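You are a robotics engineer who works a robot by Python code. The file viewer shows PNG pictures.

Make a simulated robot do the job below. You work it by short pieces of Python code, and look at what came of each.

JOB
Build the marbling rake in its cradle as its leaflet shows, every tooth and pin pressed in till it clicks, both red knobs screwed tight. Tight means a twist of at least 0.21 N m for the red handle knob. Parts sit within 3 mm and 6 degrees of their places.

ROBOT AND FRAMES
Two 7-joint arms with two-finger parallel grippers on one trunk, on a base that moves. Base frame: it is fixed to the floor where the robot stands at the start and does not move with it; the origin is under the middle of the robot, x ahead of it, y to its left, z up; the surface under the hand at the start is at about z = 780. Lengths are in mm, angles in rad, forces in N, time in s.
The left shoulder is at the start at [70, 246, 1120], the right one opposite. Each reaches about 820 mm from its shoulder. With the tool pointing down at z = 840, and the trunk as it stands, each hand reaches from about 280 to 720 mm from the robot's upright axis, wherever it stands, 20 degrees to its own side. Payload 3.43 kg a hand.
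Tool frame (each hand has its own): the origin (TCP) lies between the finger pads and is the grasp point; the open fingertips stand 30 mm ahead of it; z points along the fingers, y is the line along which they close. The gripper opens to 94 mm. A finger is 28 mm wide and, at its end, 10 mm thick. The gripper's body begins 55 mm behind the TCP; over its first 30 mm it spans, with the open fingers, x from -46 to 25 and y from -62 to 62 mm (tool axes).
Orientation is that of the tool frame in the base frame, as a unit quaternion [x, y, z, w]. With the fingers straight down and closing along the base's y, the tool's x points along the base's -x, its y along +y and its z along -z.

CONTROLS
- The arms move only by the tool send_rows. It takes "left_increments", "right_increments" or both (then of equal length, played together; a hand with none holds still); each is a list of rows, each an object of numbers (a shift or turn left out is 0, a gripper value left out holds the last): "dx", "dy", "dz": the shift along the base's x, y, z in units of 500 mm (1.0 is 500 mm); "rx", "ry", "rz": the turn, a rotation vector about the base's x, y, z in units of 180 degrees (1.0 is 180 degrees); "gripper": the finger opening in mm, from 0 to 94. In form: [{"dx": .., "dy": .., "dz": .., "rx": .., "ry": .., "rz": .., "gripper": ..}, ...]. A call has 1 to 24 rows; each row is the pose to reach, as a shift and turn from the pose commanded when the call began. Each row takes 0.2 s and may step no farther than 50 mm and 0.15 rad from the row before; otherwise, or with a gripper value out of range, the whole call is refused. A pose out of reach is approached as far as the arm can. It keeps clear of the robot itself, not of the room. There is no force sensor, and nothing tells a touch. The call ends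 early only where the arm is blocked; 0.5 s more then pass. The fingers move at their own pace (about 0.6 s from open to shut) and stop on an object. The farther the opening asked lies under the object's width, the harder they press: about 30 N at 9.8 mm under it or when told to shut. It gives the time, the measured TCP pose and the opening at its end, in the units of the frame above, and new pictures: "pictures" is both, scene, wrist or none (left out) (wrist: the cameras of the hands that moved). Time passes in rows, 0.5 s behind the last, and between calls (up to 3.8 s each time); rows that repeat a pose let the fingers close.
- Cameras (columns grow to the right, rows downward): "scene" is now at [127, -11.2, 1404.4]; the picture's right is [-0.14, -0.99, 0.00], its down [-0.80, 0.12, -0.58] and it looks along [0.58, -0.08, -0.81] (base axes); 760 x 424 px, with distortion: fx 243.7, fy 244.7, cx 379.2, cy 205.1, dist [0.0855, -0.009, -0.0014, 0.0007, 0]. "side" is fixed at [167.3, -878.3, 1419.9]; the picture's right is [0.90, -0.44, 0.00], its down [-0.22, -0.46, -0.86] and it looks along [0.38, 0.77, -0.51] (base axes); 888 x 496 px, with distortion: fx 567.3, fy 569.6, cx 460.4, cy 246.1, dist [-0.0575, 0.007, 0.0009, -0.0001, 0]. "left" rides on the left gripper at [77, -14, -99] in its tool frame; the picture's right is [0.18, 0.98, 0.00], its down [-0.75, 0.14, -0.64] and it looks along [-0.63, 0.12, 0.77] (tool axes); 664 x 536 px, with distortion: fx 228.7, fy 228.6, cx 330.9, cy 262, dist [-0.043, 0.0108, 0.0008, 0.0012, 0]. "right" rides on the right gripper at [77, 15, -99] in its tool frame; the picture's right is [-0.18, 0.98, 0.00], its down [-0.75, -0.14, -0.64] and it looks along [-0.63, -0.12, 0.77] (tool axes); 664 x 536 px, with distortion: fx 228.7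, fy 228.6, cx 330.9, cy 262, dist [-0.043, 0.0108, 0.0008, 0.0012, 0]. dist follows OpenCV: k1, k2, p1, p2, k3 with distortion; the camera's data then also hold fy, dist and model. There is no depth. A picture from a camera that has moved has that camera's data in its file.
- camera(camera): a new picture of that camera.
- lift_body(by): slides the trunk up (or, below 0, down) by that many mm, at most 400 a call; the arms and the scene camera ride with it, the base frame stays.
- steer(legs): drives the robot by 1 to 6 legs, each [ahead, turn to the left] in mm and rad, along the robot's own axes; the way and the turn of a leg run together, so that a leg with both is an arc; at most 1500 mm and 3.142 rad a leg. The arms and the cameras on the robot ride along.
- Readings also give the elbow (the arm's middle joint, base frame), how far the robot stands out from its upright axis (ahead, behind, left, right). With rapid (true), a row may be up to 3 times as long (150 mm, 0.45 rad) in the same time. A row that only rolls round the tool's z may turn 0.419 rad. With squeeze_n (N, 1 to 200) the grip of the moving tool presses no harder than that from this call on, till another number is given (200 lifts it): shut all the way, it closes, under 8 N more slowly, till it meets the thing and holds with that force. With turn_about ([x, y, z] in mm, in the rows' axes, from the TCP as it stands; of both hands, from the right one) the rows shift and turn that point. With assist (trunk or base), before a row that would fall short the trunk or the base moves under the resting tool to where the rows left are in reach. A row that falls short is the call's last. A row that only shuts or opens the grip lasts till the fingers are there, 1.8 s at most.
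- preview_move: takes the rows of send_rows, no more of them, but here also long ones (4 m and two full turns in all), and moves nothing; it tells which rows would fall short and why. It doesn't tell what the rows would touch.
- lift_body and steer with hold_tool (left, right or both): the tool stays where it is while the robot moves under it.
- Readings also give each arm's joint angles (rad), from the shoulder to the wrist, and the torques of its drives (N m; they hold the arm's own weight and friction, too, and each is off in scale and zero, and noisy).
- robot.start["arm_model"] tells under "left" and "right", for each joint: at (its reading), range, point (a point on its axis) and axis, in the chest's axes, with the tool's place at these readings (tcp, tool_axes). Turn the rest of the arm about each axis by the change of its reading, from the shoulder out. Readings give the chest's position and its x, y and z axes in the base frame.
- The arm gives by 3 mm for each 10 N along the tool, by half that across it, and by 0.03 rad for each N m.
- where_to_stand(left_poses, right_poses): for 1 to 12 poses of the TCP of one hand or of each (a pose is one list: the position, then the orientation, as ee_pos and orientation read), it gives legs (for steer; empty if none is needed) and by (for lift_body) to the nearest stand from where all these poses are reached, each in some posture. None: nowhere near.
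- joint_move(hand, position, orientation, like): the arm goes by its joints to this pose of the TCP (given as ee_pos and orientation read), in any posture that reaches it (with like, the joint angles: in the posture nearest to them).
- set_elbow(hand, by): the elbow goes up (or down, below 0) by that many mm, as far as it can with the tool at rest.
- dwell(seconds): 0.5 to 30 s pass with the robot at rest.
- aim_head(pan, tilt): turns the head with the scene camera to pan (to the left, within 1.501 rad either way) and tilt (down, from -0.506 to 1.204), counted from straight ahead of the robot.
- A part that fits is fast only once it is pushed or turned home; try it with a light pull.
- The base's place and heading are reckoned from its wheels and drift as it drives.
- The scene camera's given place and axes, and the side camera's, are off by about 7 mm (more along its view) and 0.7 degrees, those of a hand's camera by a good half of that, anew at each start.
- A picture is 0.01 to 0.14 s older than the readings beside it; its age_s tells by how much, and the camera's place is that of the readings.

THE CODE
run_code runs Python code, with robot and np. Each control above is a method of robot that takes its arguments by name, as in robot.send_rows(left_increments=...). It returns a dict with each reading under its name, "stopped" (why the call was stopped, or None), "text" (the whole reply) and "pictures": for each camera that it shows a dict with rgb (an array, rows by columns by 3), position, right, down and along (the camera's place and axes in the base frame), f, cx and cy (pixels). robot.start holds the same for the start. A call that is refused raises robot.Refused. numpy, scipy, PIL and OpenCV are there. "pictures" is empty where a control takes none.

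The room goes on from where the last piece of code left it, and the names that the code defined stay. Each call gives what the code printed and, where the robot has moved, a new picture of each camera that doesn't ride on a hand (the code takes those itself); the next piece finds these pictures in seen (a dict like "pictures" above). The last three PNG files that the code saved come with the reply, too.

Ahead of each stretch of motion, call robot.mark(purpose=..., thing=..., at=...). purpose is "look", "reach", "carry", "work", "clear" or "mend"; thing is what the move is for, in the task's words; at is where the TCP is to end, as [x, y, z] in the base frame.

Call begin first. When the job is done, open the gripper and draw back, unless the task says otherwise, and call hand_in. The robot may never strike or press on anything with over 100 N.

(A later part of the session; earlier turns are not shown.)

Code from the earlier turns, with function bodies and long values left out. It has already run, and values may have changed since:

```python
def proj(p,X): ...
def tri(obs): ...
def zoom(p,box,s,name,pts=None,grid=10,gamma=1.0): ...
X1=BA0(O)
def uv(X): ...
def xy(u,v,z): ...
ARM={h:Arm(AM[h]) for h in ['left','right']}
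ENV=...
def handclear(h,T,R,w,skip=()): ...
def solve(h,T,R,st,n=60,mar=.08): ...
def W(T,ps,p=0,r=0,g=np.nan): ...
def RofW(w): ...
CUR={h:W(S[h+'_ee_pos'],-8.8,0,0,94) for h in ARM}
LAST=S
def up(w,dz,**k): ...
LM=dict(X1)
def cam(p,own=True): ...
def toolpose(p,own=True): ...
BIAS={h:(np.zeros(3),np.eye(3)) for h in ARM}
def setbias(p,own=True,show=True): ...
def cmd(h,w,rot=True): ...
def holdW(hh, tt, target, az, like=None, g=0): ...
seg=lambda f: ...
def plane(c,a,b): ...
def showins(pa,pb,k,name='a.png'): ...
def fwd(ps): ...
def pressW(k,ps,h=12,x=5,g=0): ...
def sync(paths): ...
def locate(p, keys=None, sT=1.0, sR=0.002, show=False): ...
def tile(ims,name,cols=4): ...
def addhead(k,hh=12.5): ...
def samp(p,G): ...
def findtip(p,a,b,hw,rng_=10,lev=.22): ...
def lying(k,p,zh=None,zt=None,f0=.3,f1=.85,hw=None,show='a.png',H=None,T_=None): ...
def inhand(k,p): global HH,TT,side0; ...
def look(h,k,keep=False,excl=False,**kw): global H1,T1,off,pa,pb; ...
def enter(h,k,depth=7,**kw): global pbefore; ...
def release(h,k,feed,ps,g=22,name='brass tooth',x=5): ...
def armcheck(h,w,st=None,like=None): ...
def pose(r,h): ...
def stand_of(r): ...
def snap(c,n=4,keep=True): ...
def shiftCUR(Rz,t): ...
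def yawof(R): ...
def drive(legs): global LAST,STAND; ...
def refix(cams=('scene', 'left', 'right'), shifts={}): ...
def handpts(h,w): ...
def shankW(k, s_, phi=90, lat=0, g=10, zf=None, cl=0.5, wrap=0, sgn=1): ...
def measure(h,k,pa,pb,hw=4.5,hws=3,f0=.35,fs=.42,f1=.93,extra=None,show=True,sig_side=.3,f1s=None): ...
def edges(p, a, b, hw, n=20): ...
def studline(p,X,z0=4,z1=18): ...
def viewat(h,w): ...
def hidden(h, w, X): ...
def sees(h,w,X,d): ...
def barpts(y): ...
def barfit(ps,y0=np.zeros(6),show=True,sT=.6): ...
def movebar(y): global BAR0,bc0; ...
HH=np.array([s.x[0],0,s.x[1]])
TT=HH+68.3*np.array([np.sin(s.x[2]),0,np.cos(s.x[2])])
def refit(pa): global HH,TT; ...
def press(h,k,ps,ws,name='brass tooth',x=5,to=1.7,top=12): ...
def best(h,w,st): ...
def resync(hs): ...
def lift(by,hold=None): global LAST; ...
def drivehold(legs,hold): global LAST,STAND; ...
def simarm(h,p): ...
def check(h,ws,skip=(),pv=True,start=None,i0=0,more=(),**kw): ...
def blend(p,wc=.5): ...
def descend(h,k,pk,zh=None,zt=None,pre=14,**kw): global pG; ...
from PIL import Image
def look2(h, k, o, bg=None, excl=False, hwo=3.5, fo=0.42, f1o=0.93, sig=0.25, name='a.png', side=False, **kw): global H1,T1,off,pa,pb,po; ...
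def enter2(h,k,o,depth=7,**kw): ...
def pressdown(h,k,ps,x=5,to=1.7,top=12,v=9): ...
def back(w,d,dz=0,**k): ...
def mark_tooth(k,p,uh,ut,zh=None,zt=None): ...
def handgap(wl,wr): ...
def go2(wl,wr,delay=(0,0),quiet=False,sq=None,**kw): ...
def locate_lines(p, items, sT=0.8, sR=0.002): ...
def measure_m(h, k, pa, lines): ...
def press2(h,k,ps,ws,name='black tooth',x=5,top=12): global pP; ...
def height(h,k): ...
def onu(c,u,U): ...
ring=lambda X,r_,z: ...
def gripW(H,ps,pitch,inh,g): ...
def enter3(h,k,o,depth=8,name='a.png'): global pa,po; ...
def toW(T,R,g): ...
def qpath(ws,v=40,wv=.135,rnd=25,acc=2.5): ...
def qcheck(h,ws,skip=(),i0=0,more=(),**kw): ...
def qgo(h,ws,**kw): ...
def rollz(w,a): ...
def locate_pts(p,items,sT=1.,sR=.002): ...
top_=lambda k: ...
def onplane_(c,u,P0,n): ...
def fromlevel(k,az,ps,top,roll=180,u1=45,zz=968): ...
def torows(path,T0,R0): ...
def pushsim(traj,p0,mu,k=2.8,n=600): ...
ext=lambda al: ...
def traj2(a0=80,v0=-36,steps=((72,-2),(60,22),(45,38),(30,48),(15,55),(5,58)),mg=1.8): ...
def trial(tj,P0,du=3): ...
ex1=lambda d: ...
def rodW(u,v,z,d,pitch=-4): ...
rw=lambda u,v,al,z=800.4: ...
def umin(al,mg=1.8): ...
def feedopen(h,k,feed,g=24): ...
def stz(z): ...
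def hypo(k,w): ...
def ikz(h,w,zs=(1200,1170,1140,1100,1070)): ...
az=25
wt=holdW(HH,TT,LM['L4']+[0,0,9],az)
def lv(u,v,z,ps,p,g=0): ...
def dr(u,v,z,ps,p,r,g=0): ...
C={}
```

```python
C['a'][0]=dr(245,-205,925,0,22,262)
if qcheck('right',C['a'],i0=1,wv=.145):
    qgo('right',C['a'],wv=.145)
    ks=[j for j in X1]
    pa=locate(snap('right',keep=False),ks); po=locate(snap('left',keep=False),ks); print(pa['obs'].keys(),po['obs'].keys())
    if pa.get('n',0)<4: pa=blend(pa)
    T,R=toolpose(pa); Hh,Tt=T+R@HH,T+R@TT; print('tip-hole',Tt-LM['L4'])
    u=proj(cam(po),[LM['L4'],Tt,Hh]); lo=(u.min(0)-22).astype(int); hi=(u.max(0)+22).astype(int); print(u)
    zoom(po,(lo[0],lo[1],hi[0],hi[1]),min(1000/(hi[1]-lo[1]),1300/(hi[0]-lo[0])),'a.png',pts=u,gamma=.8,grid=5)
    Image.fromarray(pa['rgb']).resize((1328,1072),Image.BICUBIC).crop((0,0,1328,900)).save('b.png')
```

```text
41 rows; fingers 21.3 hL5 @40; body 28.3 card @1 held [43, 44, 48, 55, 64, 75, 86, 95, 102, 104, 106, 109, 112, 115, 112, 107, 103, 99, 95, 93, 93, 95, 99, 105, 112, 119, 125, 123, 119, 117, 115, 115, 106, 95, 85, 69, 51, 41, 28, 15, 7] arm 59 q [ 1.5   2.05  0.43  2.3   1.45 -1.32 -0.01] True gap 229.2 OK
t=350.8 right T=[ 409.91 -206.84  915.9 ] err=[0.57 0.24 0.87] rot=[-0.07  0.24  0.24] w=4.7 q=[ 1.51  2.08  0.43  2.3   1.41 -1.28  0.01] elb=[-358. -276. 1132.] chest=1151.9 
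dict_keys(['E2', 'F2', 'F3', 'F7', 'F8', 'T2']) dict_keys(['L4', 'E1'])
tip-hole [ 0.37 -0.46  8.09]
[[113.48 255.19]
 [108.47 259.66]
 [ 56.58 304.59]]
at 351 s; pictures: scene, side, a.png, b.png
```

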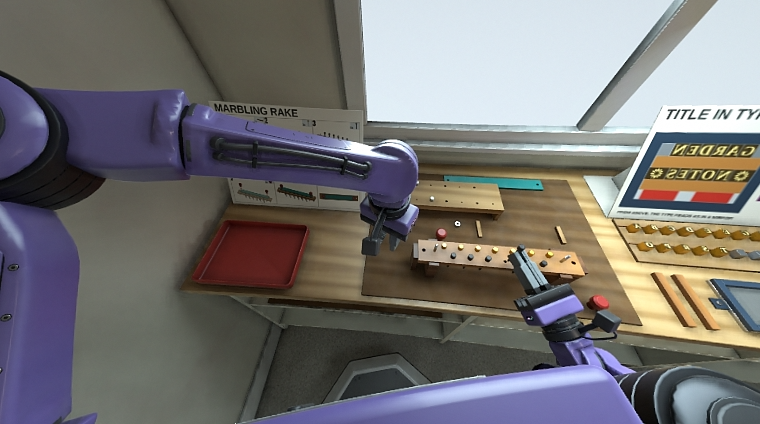

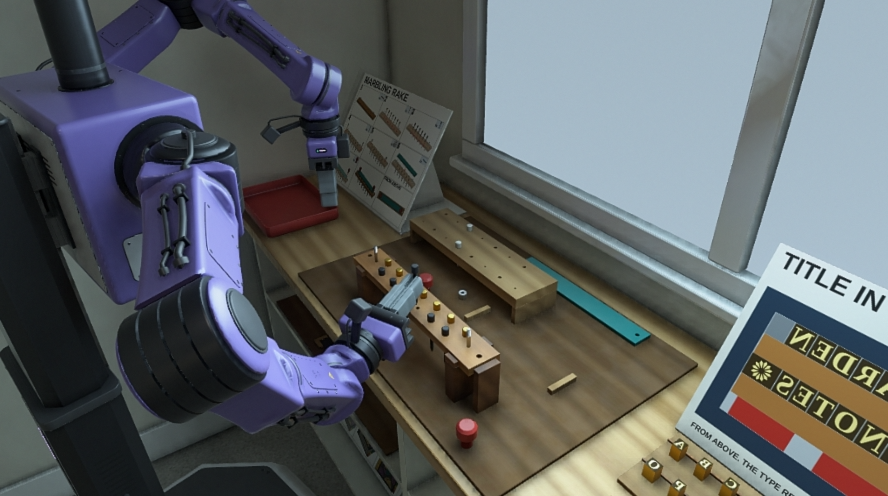

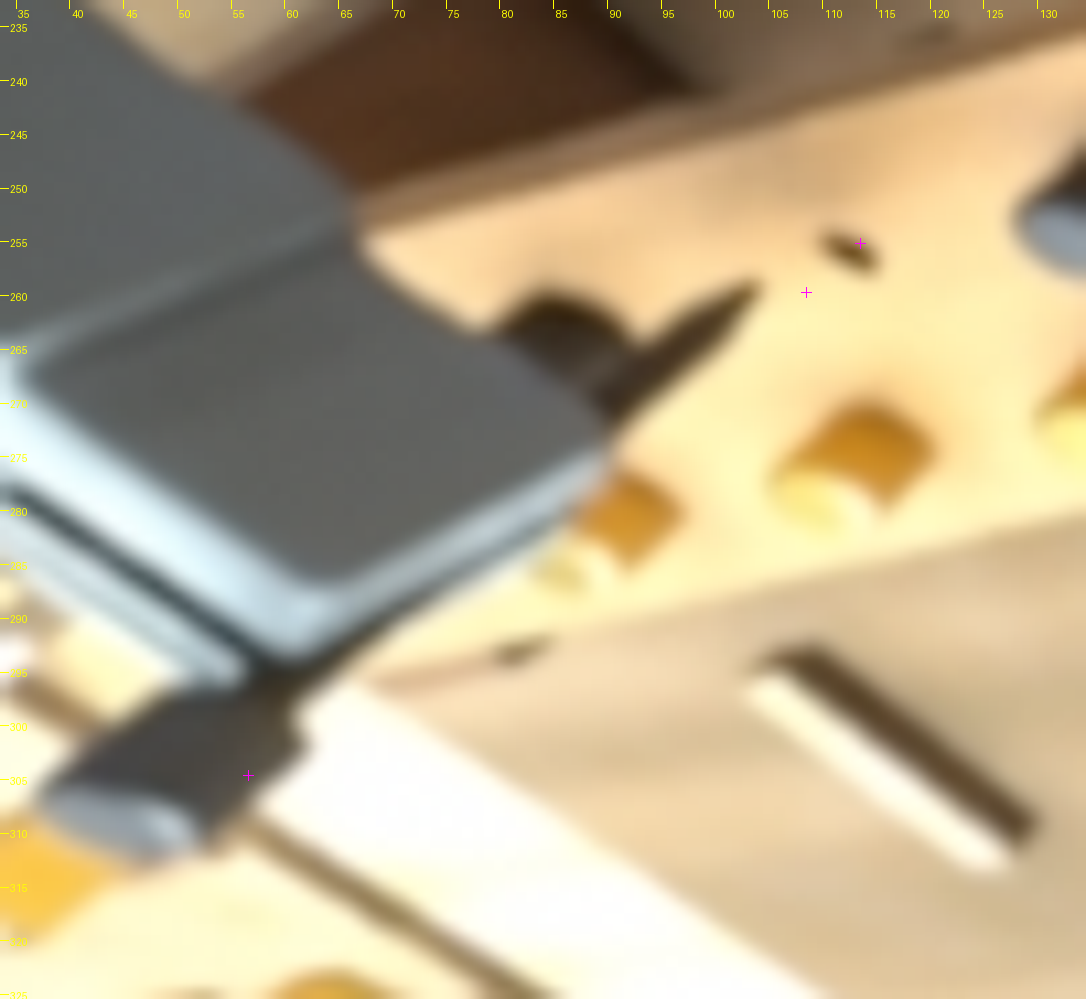

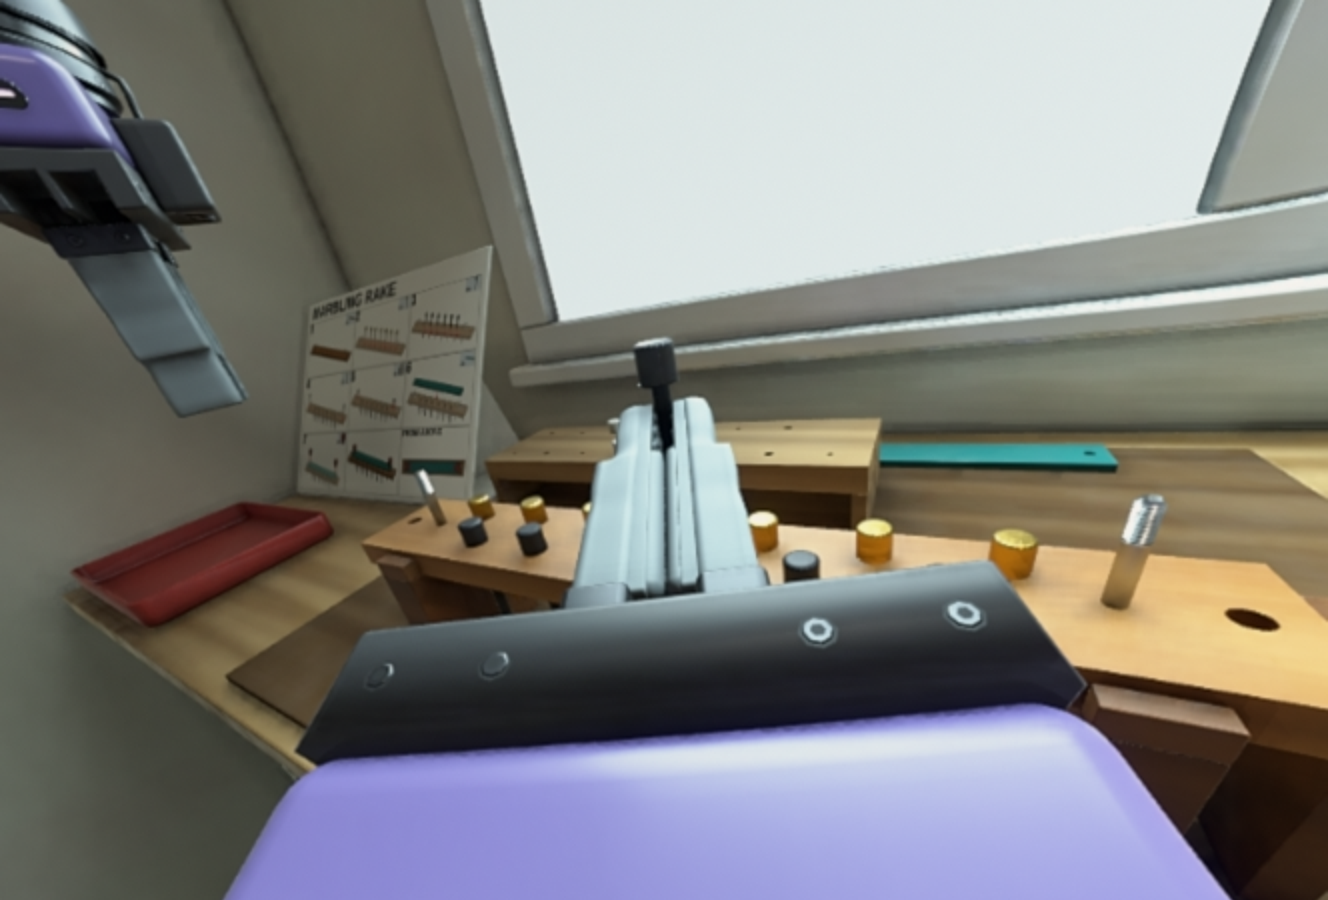

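```python
keys=['L1','L2','L3','L5','L6','S1','S2','S3','S4','S5','S6','S7']
u=proj(cam(po),[top_(k) for k in keys]+[LM['E1'],LM['L4']]); print(dict(zip(keys+['E1','L4'],u.round(1).tolist())),po['obs'])
T,R=toolpose(pa); fc=[T+R@np.array([x,-4.7/2-10,30]) for x in(-14,14)]+[T+R@np.array([x,4.7/2+10,30]) for x in(-14,14)]
zoom(po,(30,215,280,320),7.5,'a.png',pts=np.vstack([u,proj(cam(po),fc)]),gamma=1.2)
u=proj(cam(pa),[top_(k) for k in keys]+[LM['E1'],LM['E2']]); print(dict(zip(keys+['E1','E2'],u.round(1).tolist())),pa['obs'])
tile([zoom(pa,(190,225,310,295),8,None,pts=u),zoom(pa,(360,240,480,310),8,None,pts=u),zoom(pa,(480,245,650,325),5.6,None,pts=u),zoom(pa,(290,160,370,230),8,None,pts=proj(cam(pa),[T+R@HH]))],'b.png',2)
print(pa['e'], T-pa['T'], T-pa['cmd'][:3])
```

```text
{'L1': [192.5, 239.5], 'L2': [161.8, 247.4], 'L3': [133.1, 254.6], 'L5': [80.6, 268.0], 'L6': [56.1, 274.1], 'S1': [220.9, 253.0], 'S2': [190.5, 260.0], 'S3': [162.0, 266.6], 'S4': [135.2, 272.9], 'S5': [110.0, 278.8], 'S6': [86.0, 284.4], 'S7': [63.0, 289.7], 'E1': [258.9, 228.5], 'L4': [113.5, 255.2]} {'L4': array([112.44, 255.82]), 'E1': array([257.76, 228.85])}
{'L1': [232.7, 259.7], 'L2': [262.3, 263.0], 'L3': [298.2, 267.0], 'L5': [398.7, 278.1], 'L6': [470.0, 286.0], 'S1': [237.4, 248.0], 'S2': [263.8, 249.9], 'S3': [295.2, 252.1], 'S4': [333.1, 254.9], 'S5': [379.2, 258.2], 'S6': [436.2, 262.4], 'S7': [507.1, 267.8], 'E1': [206.1, 259.5], 'E2': [625.8, 309.4]} {'E2': array([625.71, 309.41]), 'F2': array([272.73, 225.91]), 'F3': array([290.66, 226.03]), 'F7': array([383.88, 226.48]), 'F8': array([414.6 , 226.64]), 'T2': array([544.29, 226.19])}
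[ 0.63 -1.26  0.22 -0.   -0.    0.  ] [ 0.63 -1.26  0.22] [ 1.2  -1.02  1.09]
at 351 s; pictures: a.png, b.png
```

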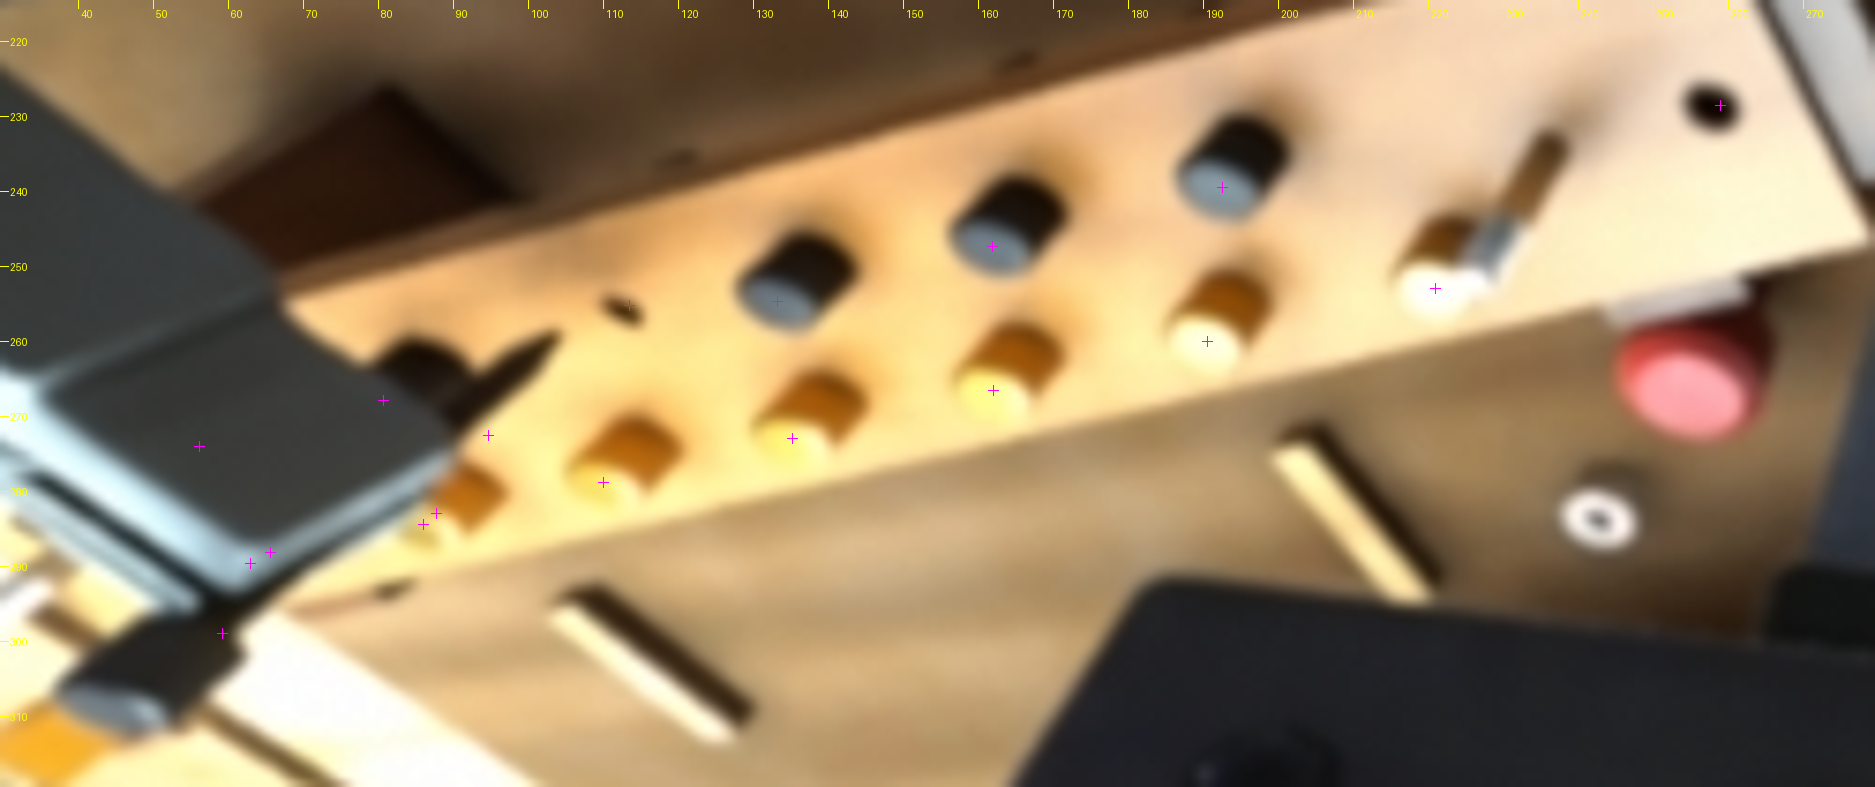

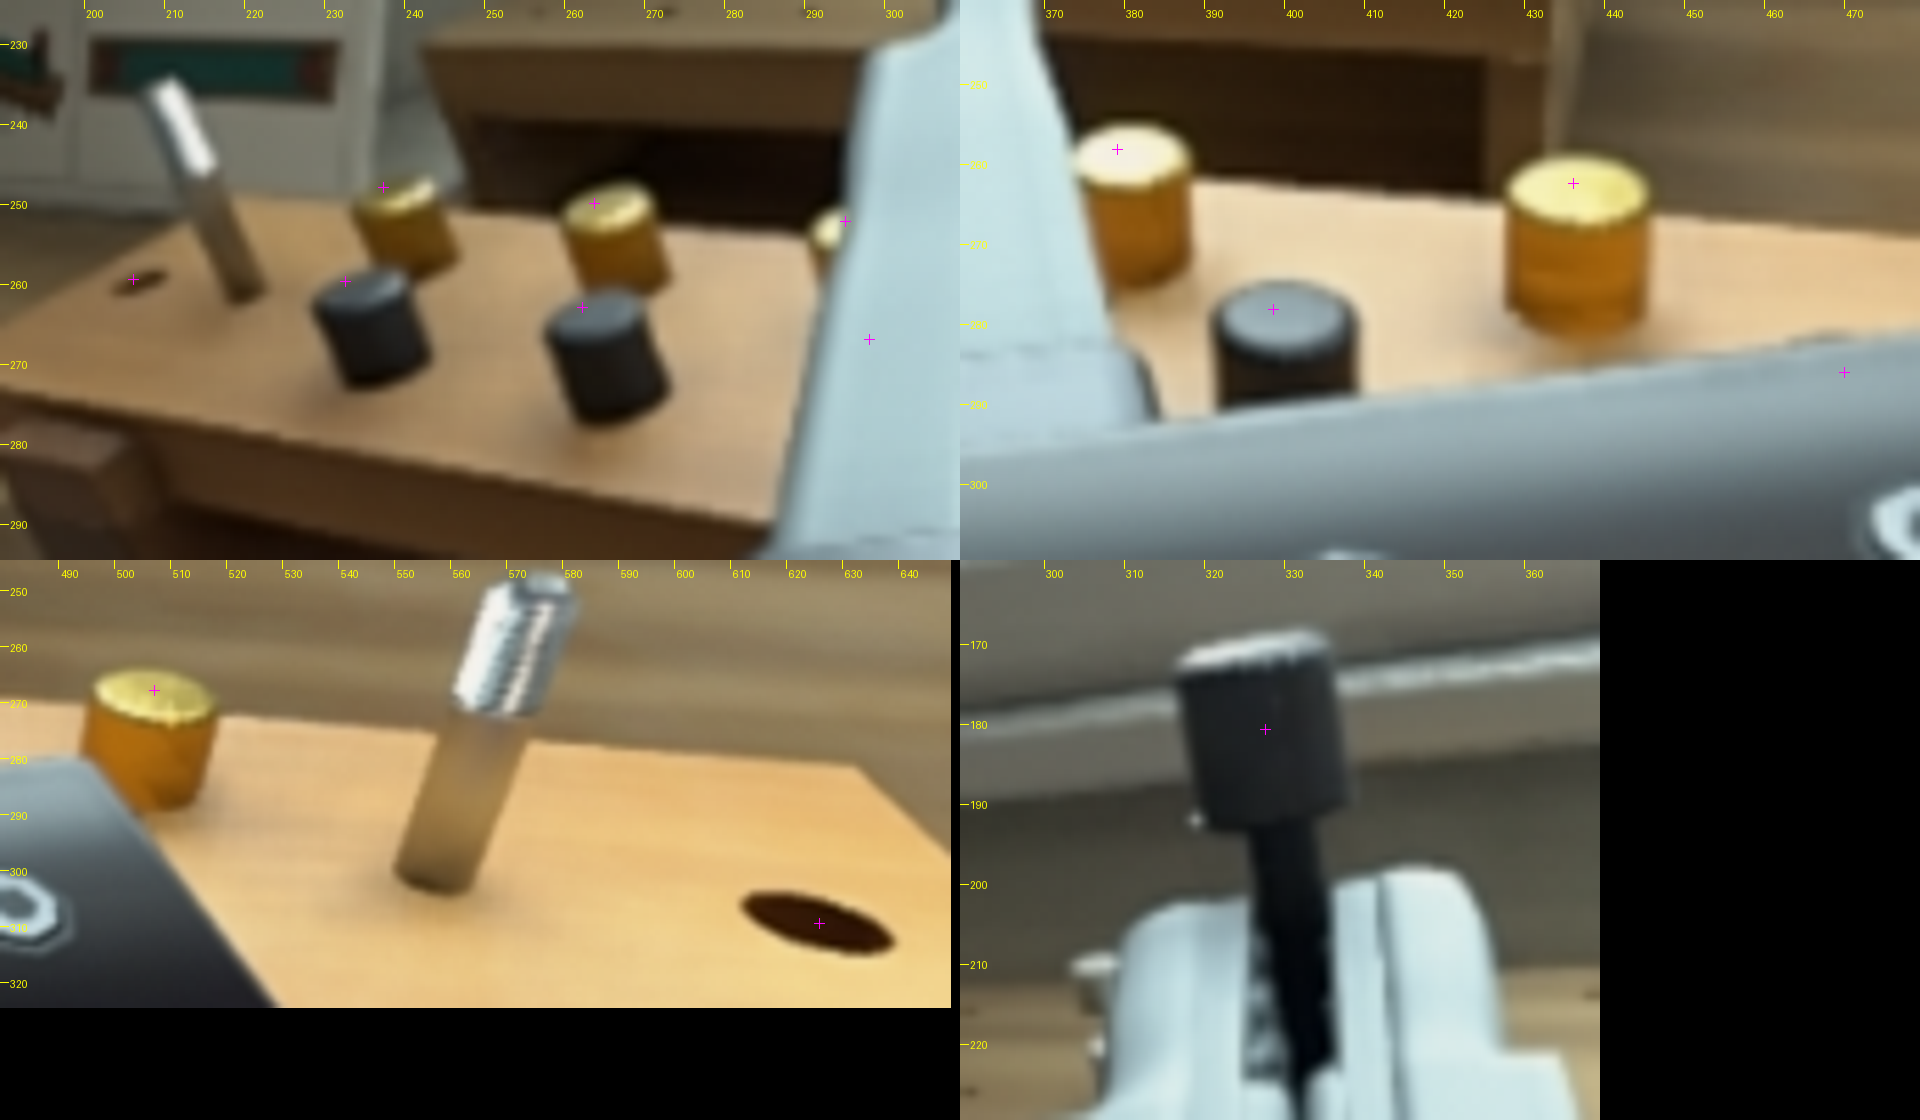

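```python
it=[(top_('S1'),(238.3,248.7)),(top_('S2'),(265.2,250.2)),(top_('L1'),(234.2,260.6)),(top_('L2'),(263.6,263.6)),(top_('S5'),(380.6,258.7)),(top_('L5'),(400,279.0)),(top_('S6'),(436.6,263.3)),(top_('S7'),(507.2,268.8)),(LM['E1'],(206.7,259.9))]+[(LM[k],pa['obs'][k]) for k in ('E2','F2','F3','F7','F8')]
pa=locate_pts(pa,it); setbias(pa)
it=[(top_('L1'),(191.8,239.5)),(top_('L2'),(161.6,247.4)),(top_('L3'),(132.8,254.9)),(top_('S1'),(220.3,253)),(top_('S2'),(190,260.2)),(top_('S3'),(161.6,266.8)),(top_('S4'),(134.8,273)),(top_('S5'),(109.5,279)),(LM['E1'],po['obs']['E1']),(LM['L4'],po['obs']['L4'])]
po=locate_pts(po,it)
T,R=toolpose(pa)
Hx,e=tri([(cam(pa),np.array([327.3,180.8])),(cam(po),np.array([50.4,303.8]))]); print('head tri in tool',R.T@(Hx-T),e)
off,H1,T1=measure_m('right','L4',pa,[(po,(50.4,303.8),0,(104.3,258.9),1,.3),(pa,(327.3,180.8),0,(332.2,221),.4,.3)])
print(R.T@(H1-T),R.T@(T1-T), proj(cam(po),[H1,T1]))
```

```text
res [[-0.05, -0.16], [-0.46, 0.3], [-0.42, -0.22], [-0.06, 0.06], [-0.27, 0.11], [0.02, -0.15], [0.57, -0.24], [0.53, -0.37], [0.16, 0.14], [-0.39, 0.27], [0.33, 0.17], [0.13, 0.13], [0.22, 0.07], [0.11, 0.1]] [-0.16 -0.64  1.29]
bias [ 0.41 -0.4   2.16] [-0.14  0.34  0.2 ] true-reading [-0.16 -0.64  1.29]
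res [[0.07, 0.22], [-0.33, 0.19], [-0.19, -0.04], [-0.02, 0.12], [-0.09, -0.07], [-0.15, -0.01], [-0.05, 0.09], [0.02, 0.04], [0.44, -0.19], [0.58, -0.41]] [-0.19  0.82  0.33]
head tri in tool [25.38  0.02 33.1 ] [[-0.0, 0.0], [-0.0, 0.0]]
tip shift [-3.35  0.8 ] head shift [-2.6  -1.26] tip-hole [-3.81  0.85  9.07] lean [-0.98  1.53]
[24.83 -0.42 33.44] [-41.67  -2.54  19.26] [[ 51.56 303.47]
 [105.9  257.6 ]]
at 351 s; pictures: none, as the robot has not moved
```

```python
r=po['obs']['L4']-proj(cam(po),LM['L4'])[0]
Tx=onplane_(cam(po),np.array([104.3,258.9])-r*.6,T,R[:,1]); print(R.T@(Tx-T),np.linalg.norm(Tx-Hx),Tx-LM['L4'])
H1=Hx; a=(Tx-Hx)/np.linalg.norm(Tx-Hx); T1=Hx+68.3*a; off=T1-LM['L4']; print(off,np.degrees(a[:2]))
```

```text
[-41.3    0.    18.98] 68.1627393745765 [-2.68 -1.45  9.37]
[-2.68 -1.45  9.23] [0.08 0.12]
at 351 s; pictures: none, as the robot has not moved
```

```python
enter3('right','L4','left',8)
```

```text
t=352.4 right T=[ 412.3  -206.22  901.3 ] err=[ 0.29 -0.59  3.5 ] rot=[-0.09  0.3   0.27] w=4.7 q=[ 1.6   2.04  0.33  2.25  1.44 -1.31 -0.  ] elb=[-347. -279. 1120.] chest=1151.9
at 352 s; pictures: scene, side, a.png
```

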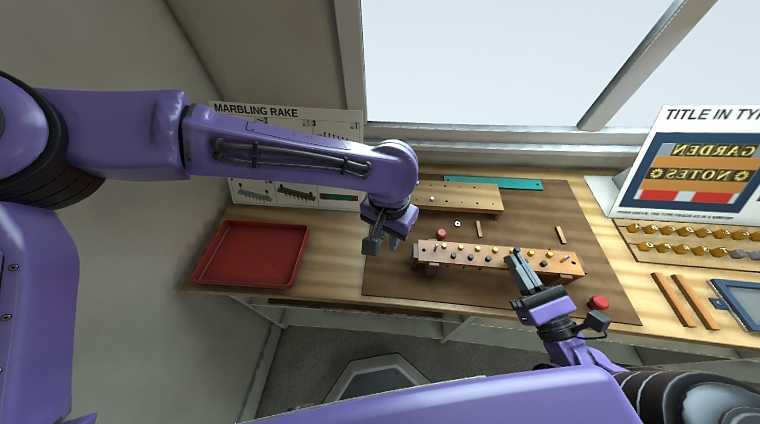

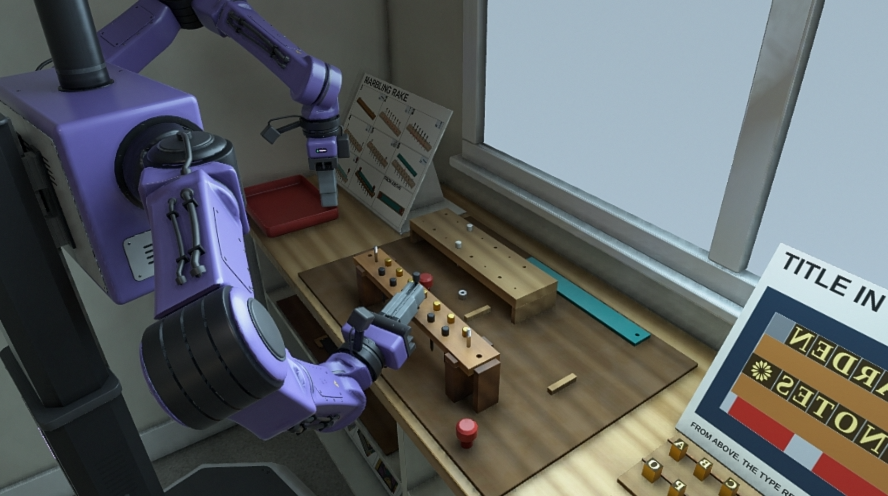

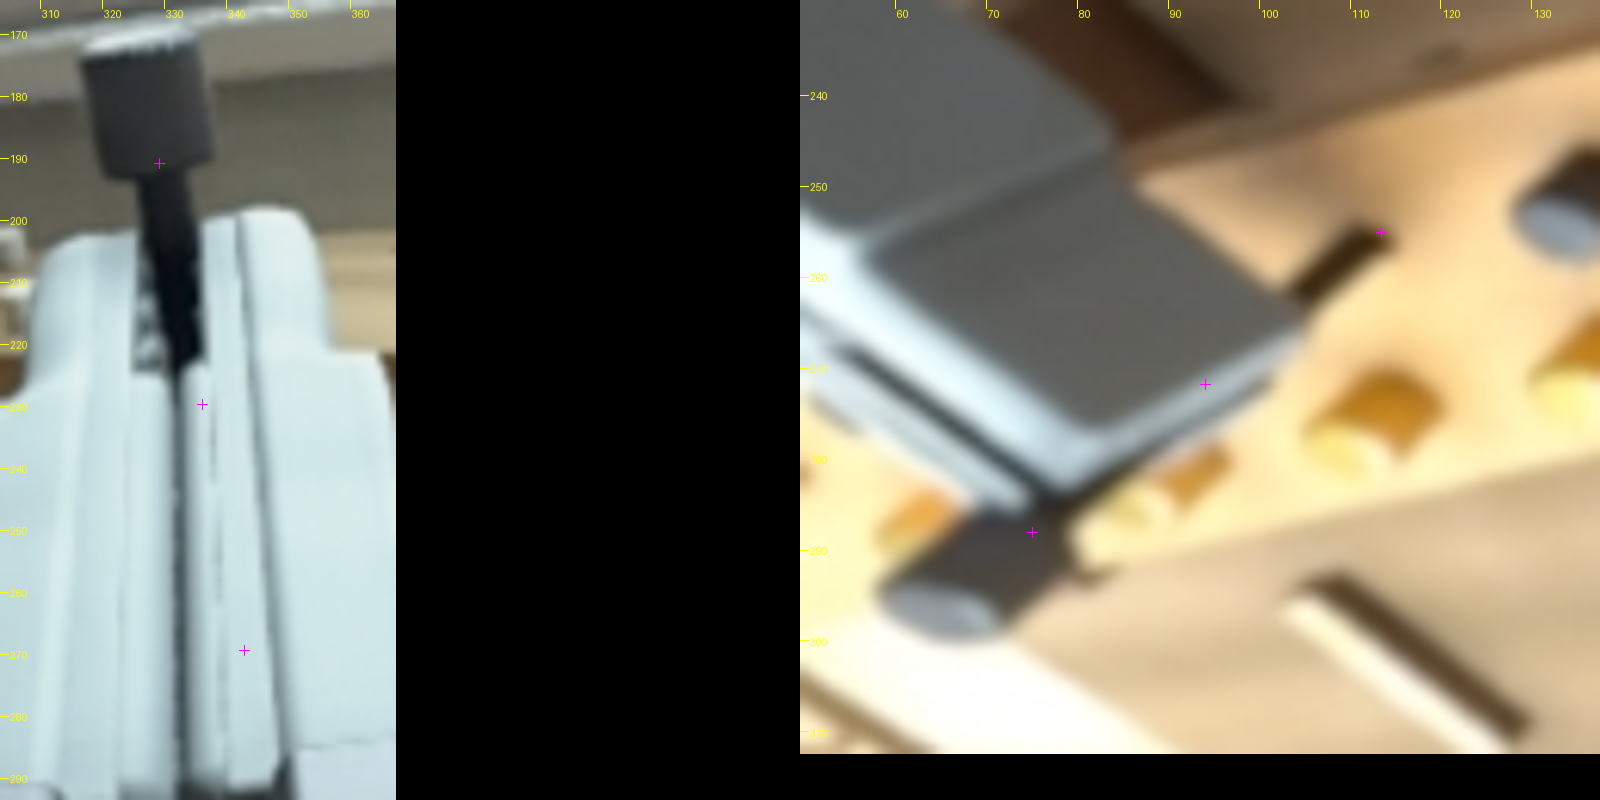

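```python
feedopen('right','L4',9,g=18)
pa=blend(snap('right',keep=False)); po=snap('left',keep=False)
tile([zoom(pa,(290,160,380,280),7,None,gamma=.8),zoom(po,(55,235,145,310),11,None,gamma=.8)],'a.png')
```

```text
((np.float64(2.8), 'hL5'), (np.float64(31.3), 'bar'))
t=354.7 right T=[ 411.39 -205.63  891.9 ] err=[-0.61 -0.    3.1 ] rot=[0.07 0.11 0.17] w=17.7 q=[ 1.63  2.01  0.28  2.22  1.46 -1.35 -0.  ] elb=[-338. -279. 1113.] chest=1150.8
at 355 s; pictures: scene, side, a.png
```

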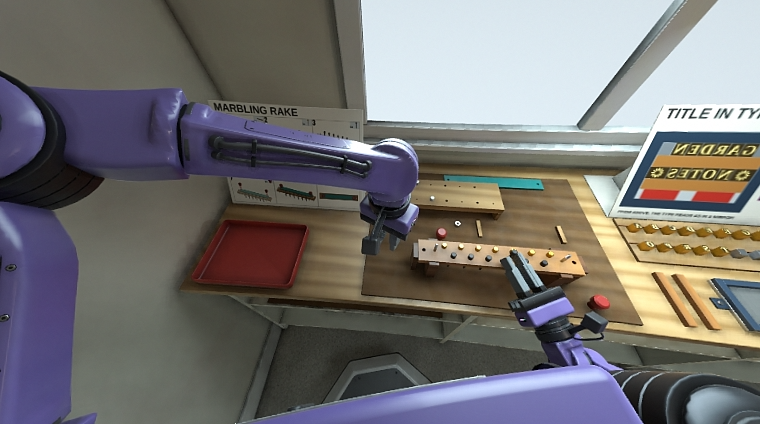

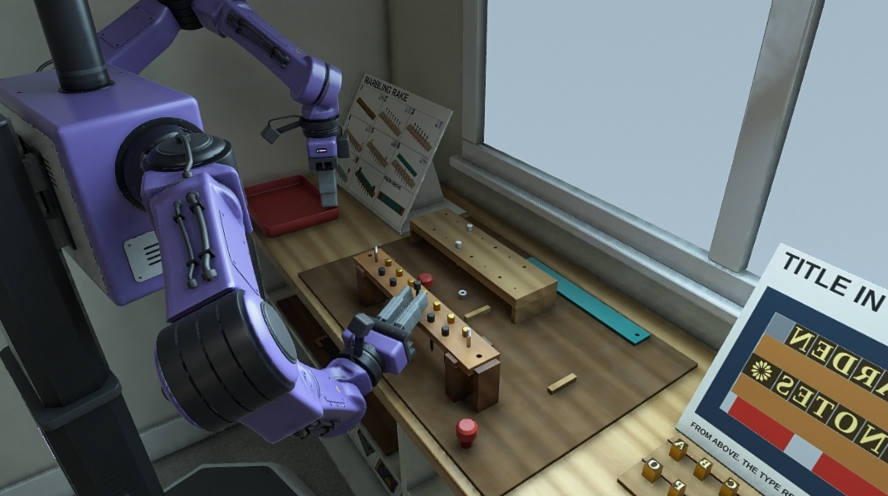

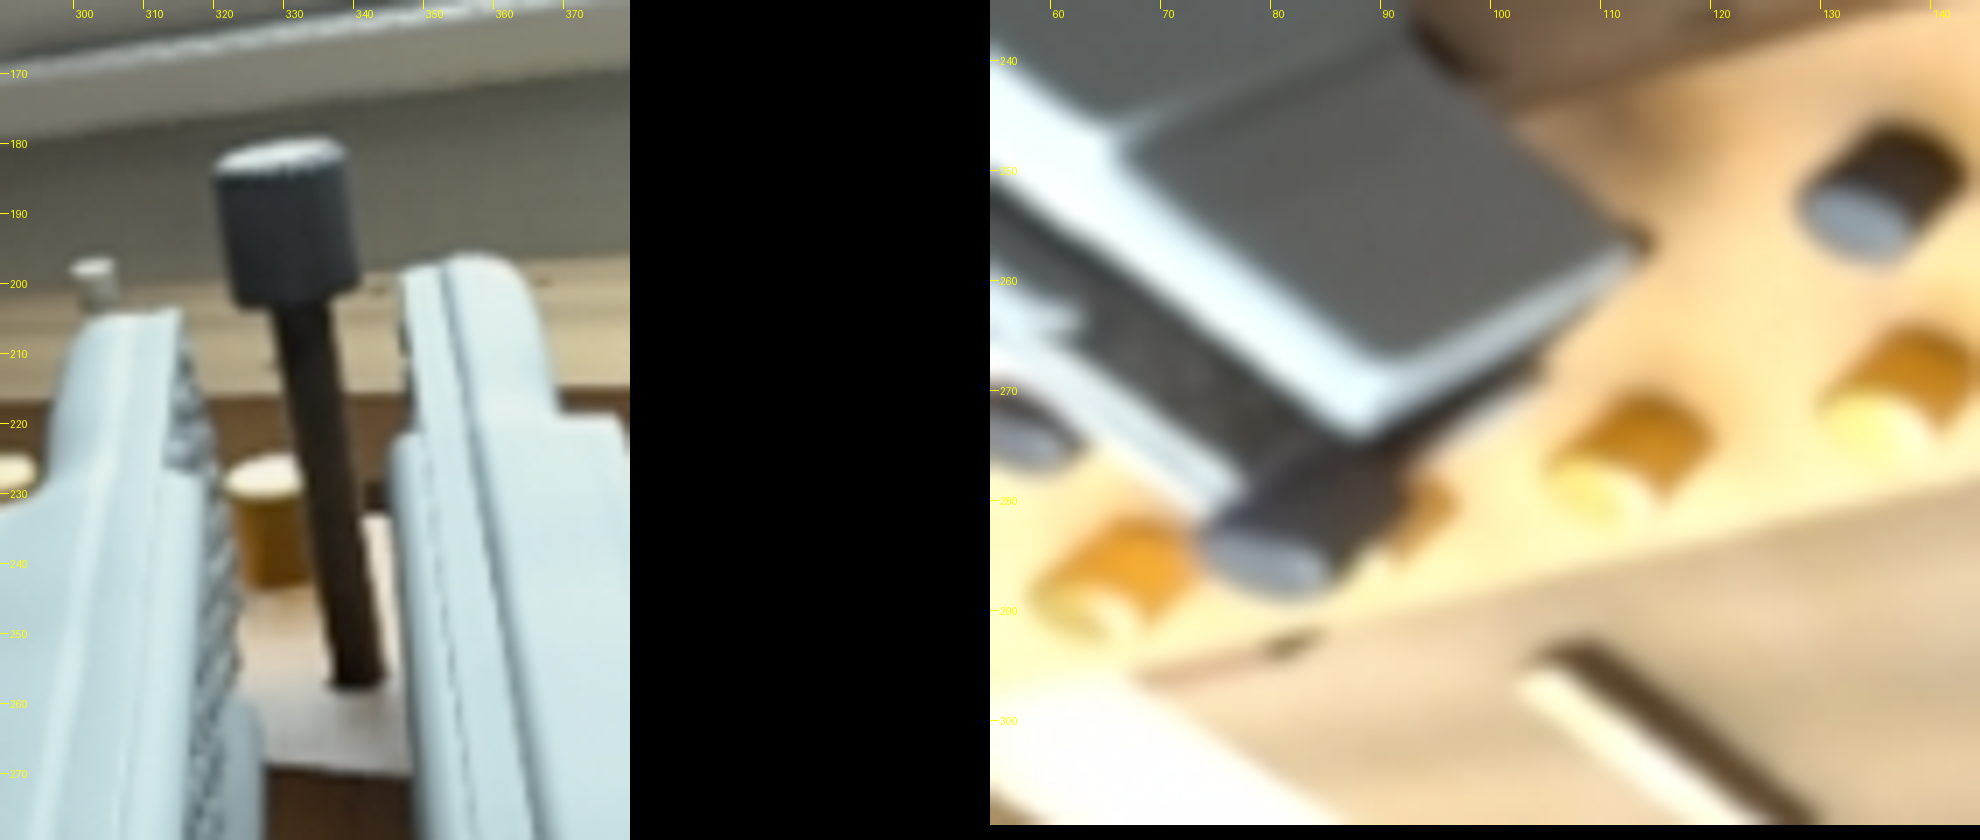

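```python
w0=CUR['right'].copy(); w1=up(w0,14); w1[:3]-=fwd(25)*13
w2=up(w1,28); w2[:3]-=fwd(25)*2
ENV['tmp']=tuple(np.repeat(uv(LM['L4']),2)+[-6,6,-6,6,0,51])
BIAS['right']=(np.array([.5,0,2.2]),np.eye(3))
ws=[w1,w2]+fromlevel('L4',25,55,51)
qcheck('right',ws,i0=2,wv=.145,rnd=12)
p0=qpath([CUR['right']]+ws,wv=.145,rnd=12); print([ (handclear('right',w[:3]+BIAS['right'][0],RofW(w),max(w[6],5))[0]) for w in p0[:8]])
```

```text
31 rows; fingers 3.8 tmp @30; body 40.2 bar @3 arm 64 q [ 0.56  1.78  2.52  2.42 -0.99 -1.68  0.51] True gap 166.6 OK
[(np.float64(1.2), 'tmp'), (np.float64(5.5), 'tmp'), (np.float64(6.3), 'tmp'), (np.float64(10.3), 'tmp'), (np.float64(15.4), 'tmp'), (np.float64(22.5), 'tmp'), (np.float64(27.0), 'tmp'), (np.float64(27.0), 'tmp')]
at 355 s; pictures: scene, side
```

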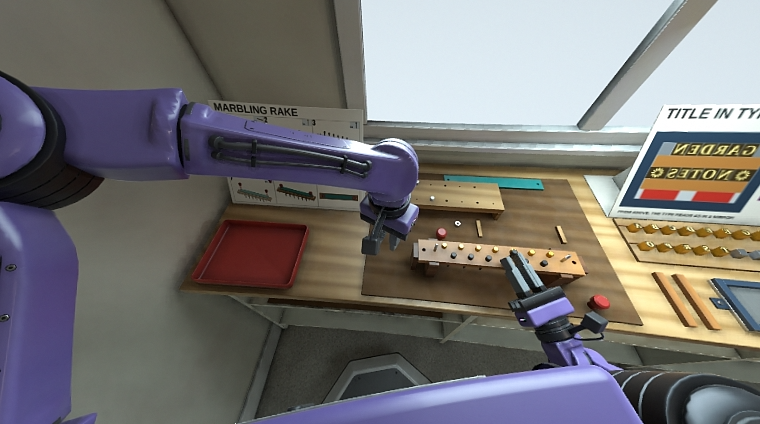

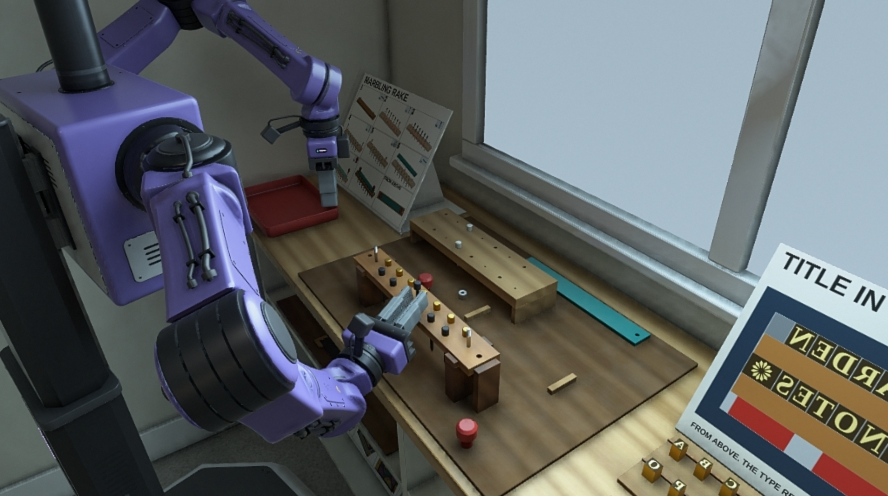

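```python
del ENV['tmp']
robot.mark(purpose='work',thing='last black tooth: press in till it clicks',at=pressW('L4',55,12)[:3].tolist())
qgo('right',ws,wv=.145,rnd=12)
pP=locate(snap('right',keep=False)); print(pP['obs'].keys()); 
po=snap('left',keep=False)
keys=['L1','L2','L3','L5','L6','S1','S2','S3','S4','S5','S6','S7']
T,R=toolpose(pP); print('tip',T+R@[5,0,30]-LM['L4'])
tile([zoom(pP,(150,0,520,300),2.7,None,pts=proj(cam(pP),[top_(k) for k in keys]),grid=20),zoom(po,(45,235,145,320),9,None,gamma=.8)],'a.png')
```

```text
t=362.0 right T=[ 436.4  -186.87  958.3 ] err=[-0.2  -0.66  2.09] rot=[ 0.    0.   -0.03] w=0.0 q=[ 0.59  1.78  2.48  2.42 -0.98 -1.68  0.51] elb=[-229. -276. 1201.] chest=1153.2 
dict_keys(['E2', 'F6', 'F7', 'F8', 'B7', 'T2'])
tip [-0.29 -0.96 57.17]
at 362 s; pictures: scene, side, a.png
```

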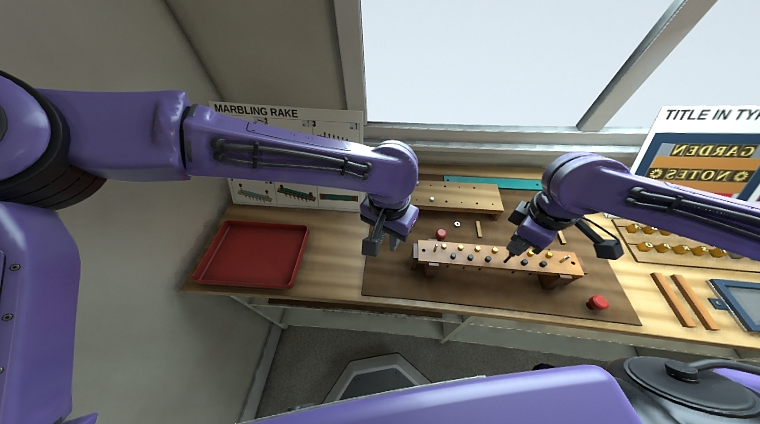

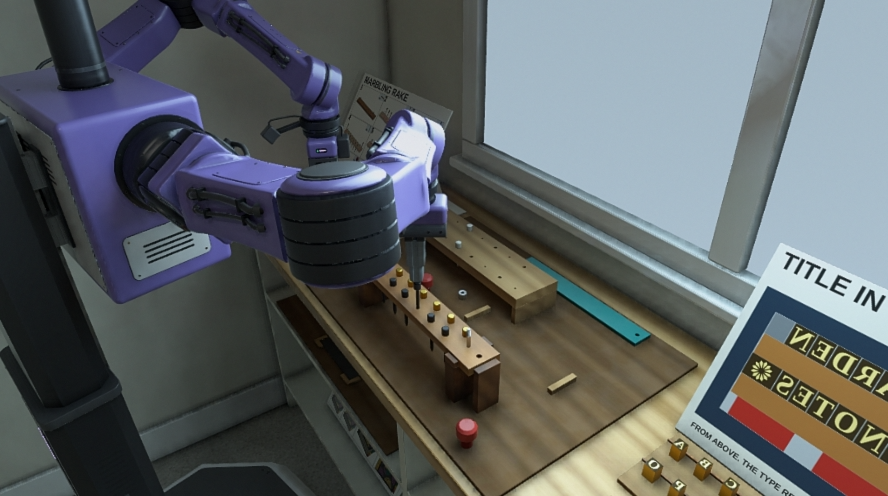

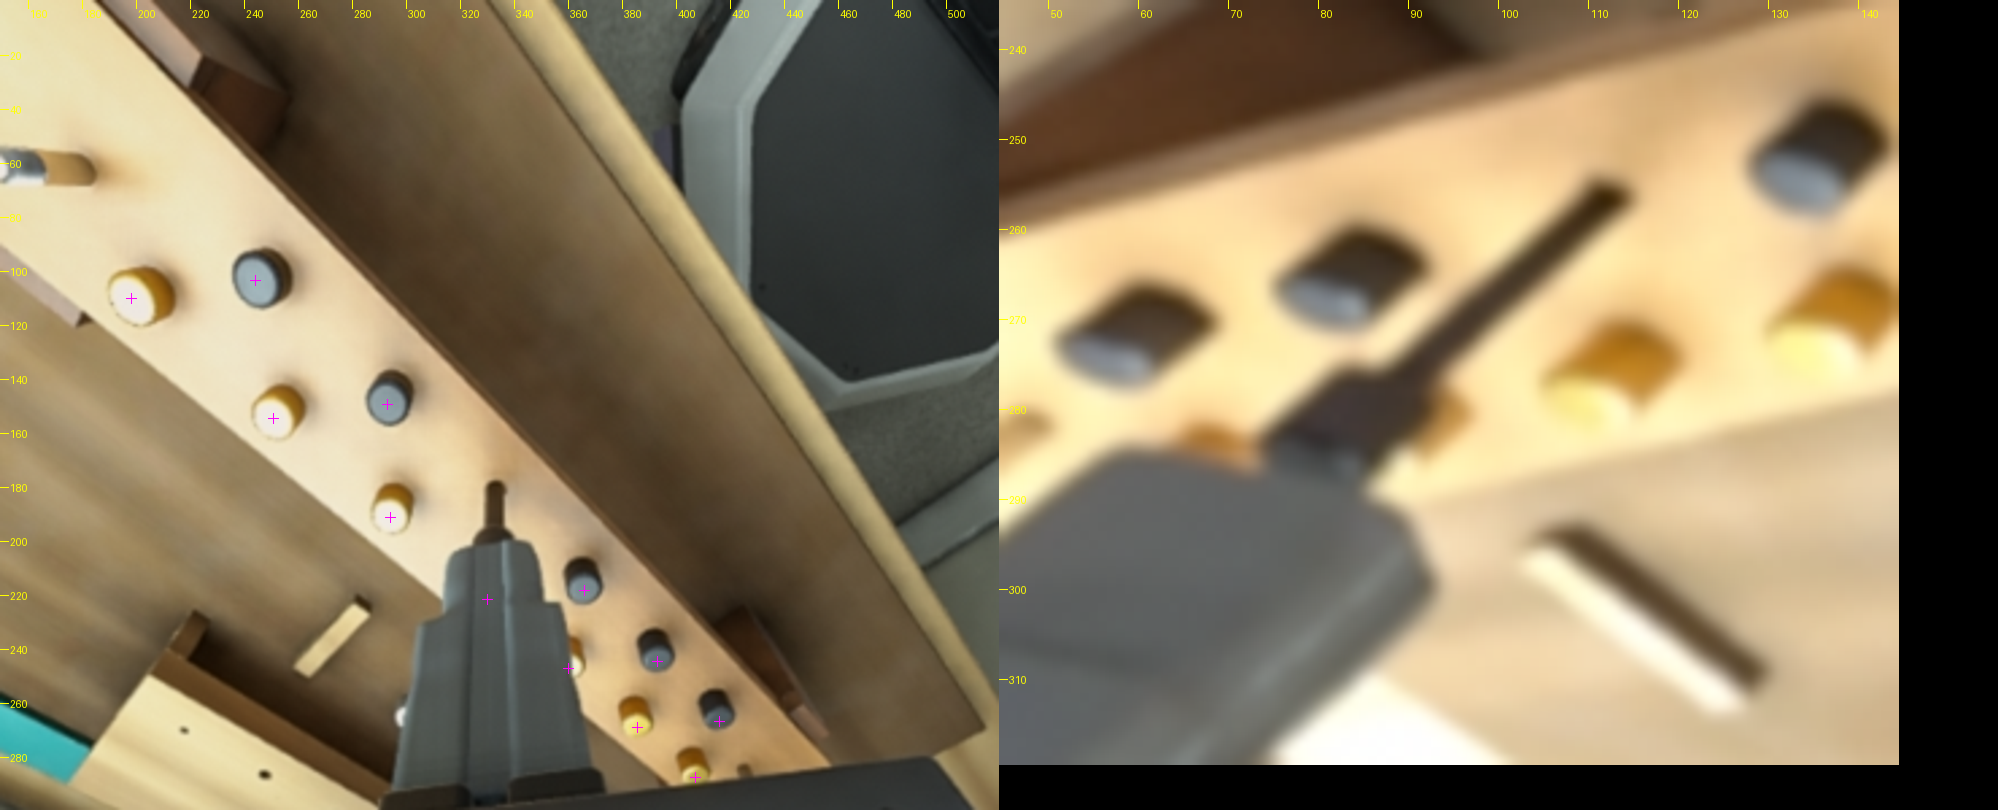

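```python
setbias(pP); print(LAST['right_joint torques'])
pz=pressdown('right','L4',55,x=5,top=12,v=13)
po=snap('left',keep=False)
tile([zoom(pz,(250,130,420,270),5.5,None,grid=20),zoom(po,(60,235,160,300),10,None,gamma=.8)],'a.png')
```

```text
bias [ 0.15 -1.07  2.39] [ 0.21 -0.12 -0.03] true-reading [ 0.35 -0.4   0.3 ]
[4.97, 9.49, 6.3, -0.16, -0.04, -0.1, 0.13]
cmd tip -0.69  seen tip 11.81  reading 11.8 n=['F8', 'T2'] tq [-0.42, 4.71, -0.32, 0.76, 0.47, 0.42, 0.12]
at 364 s; pictures: scene, side, a.png
```

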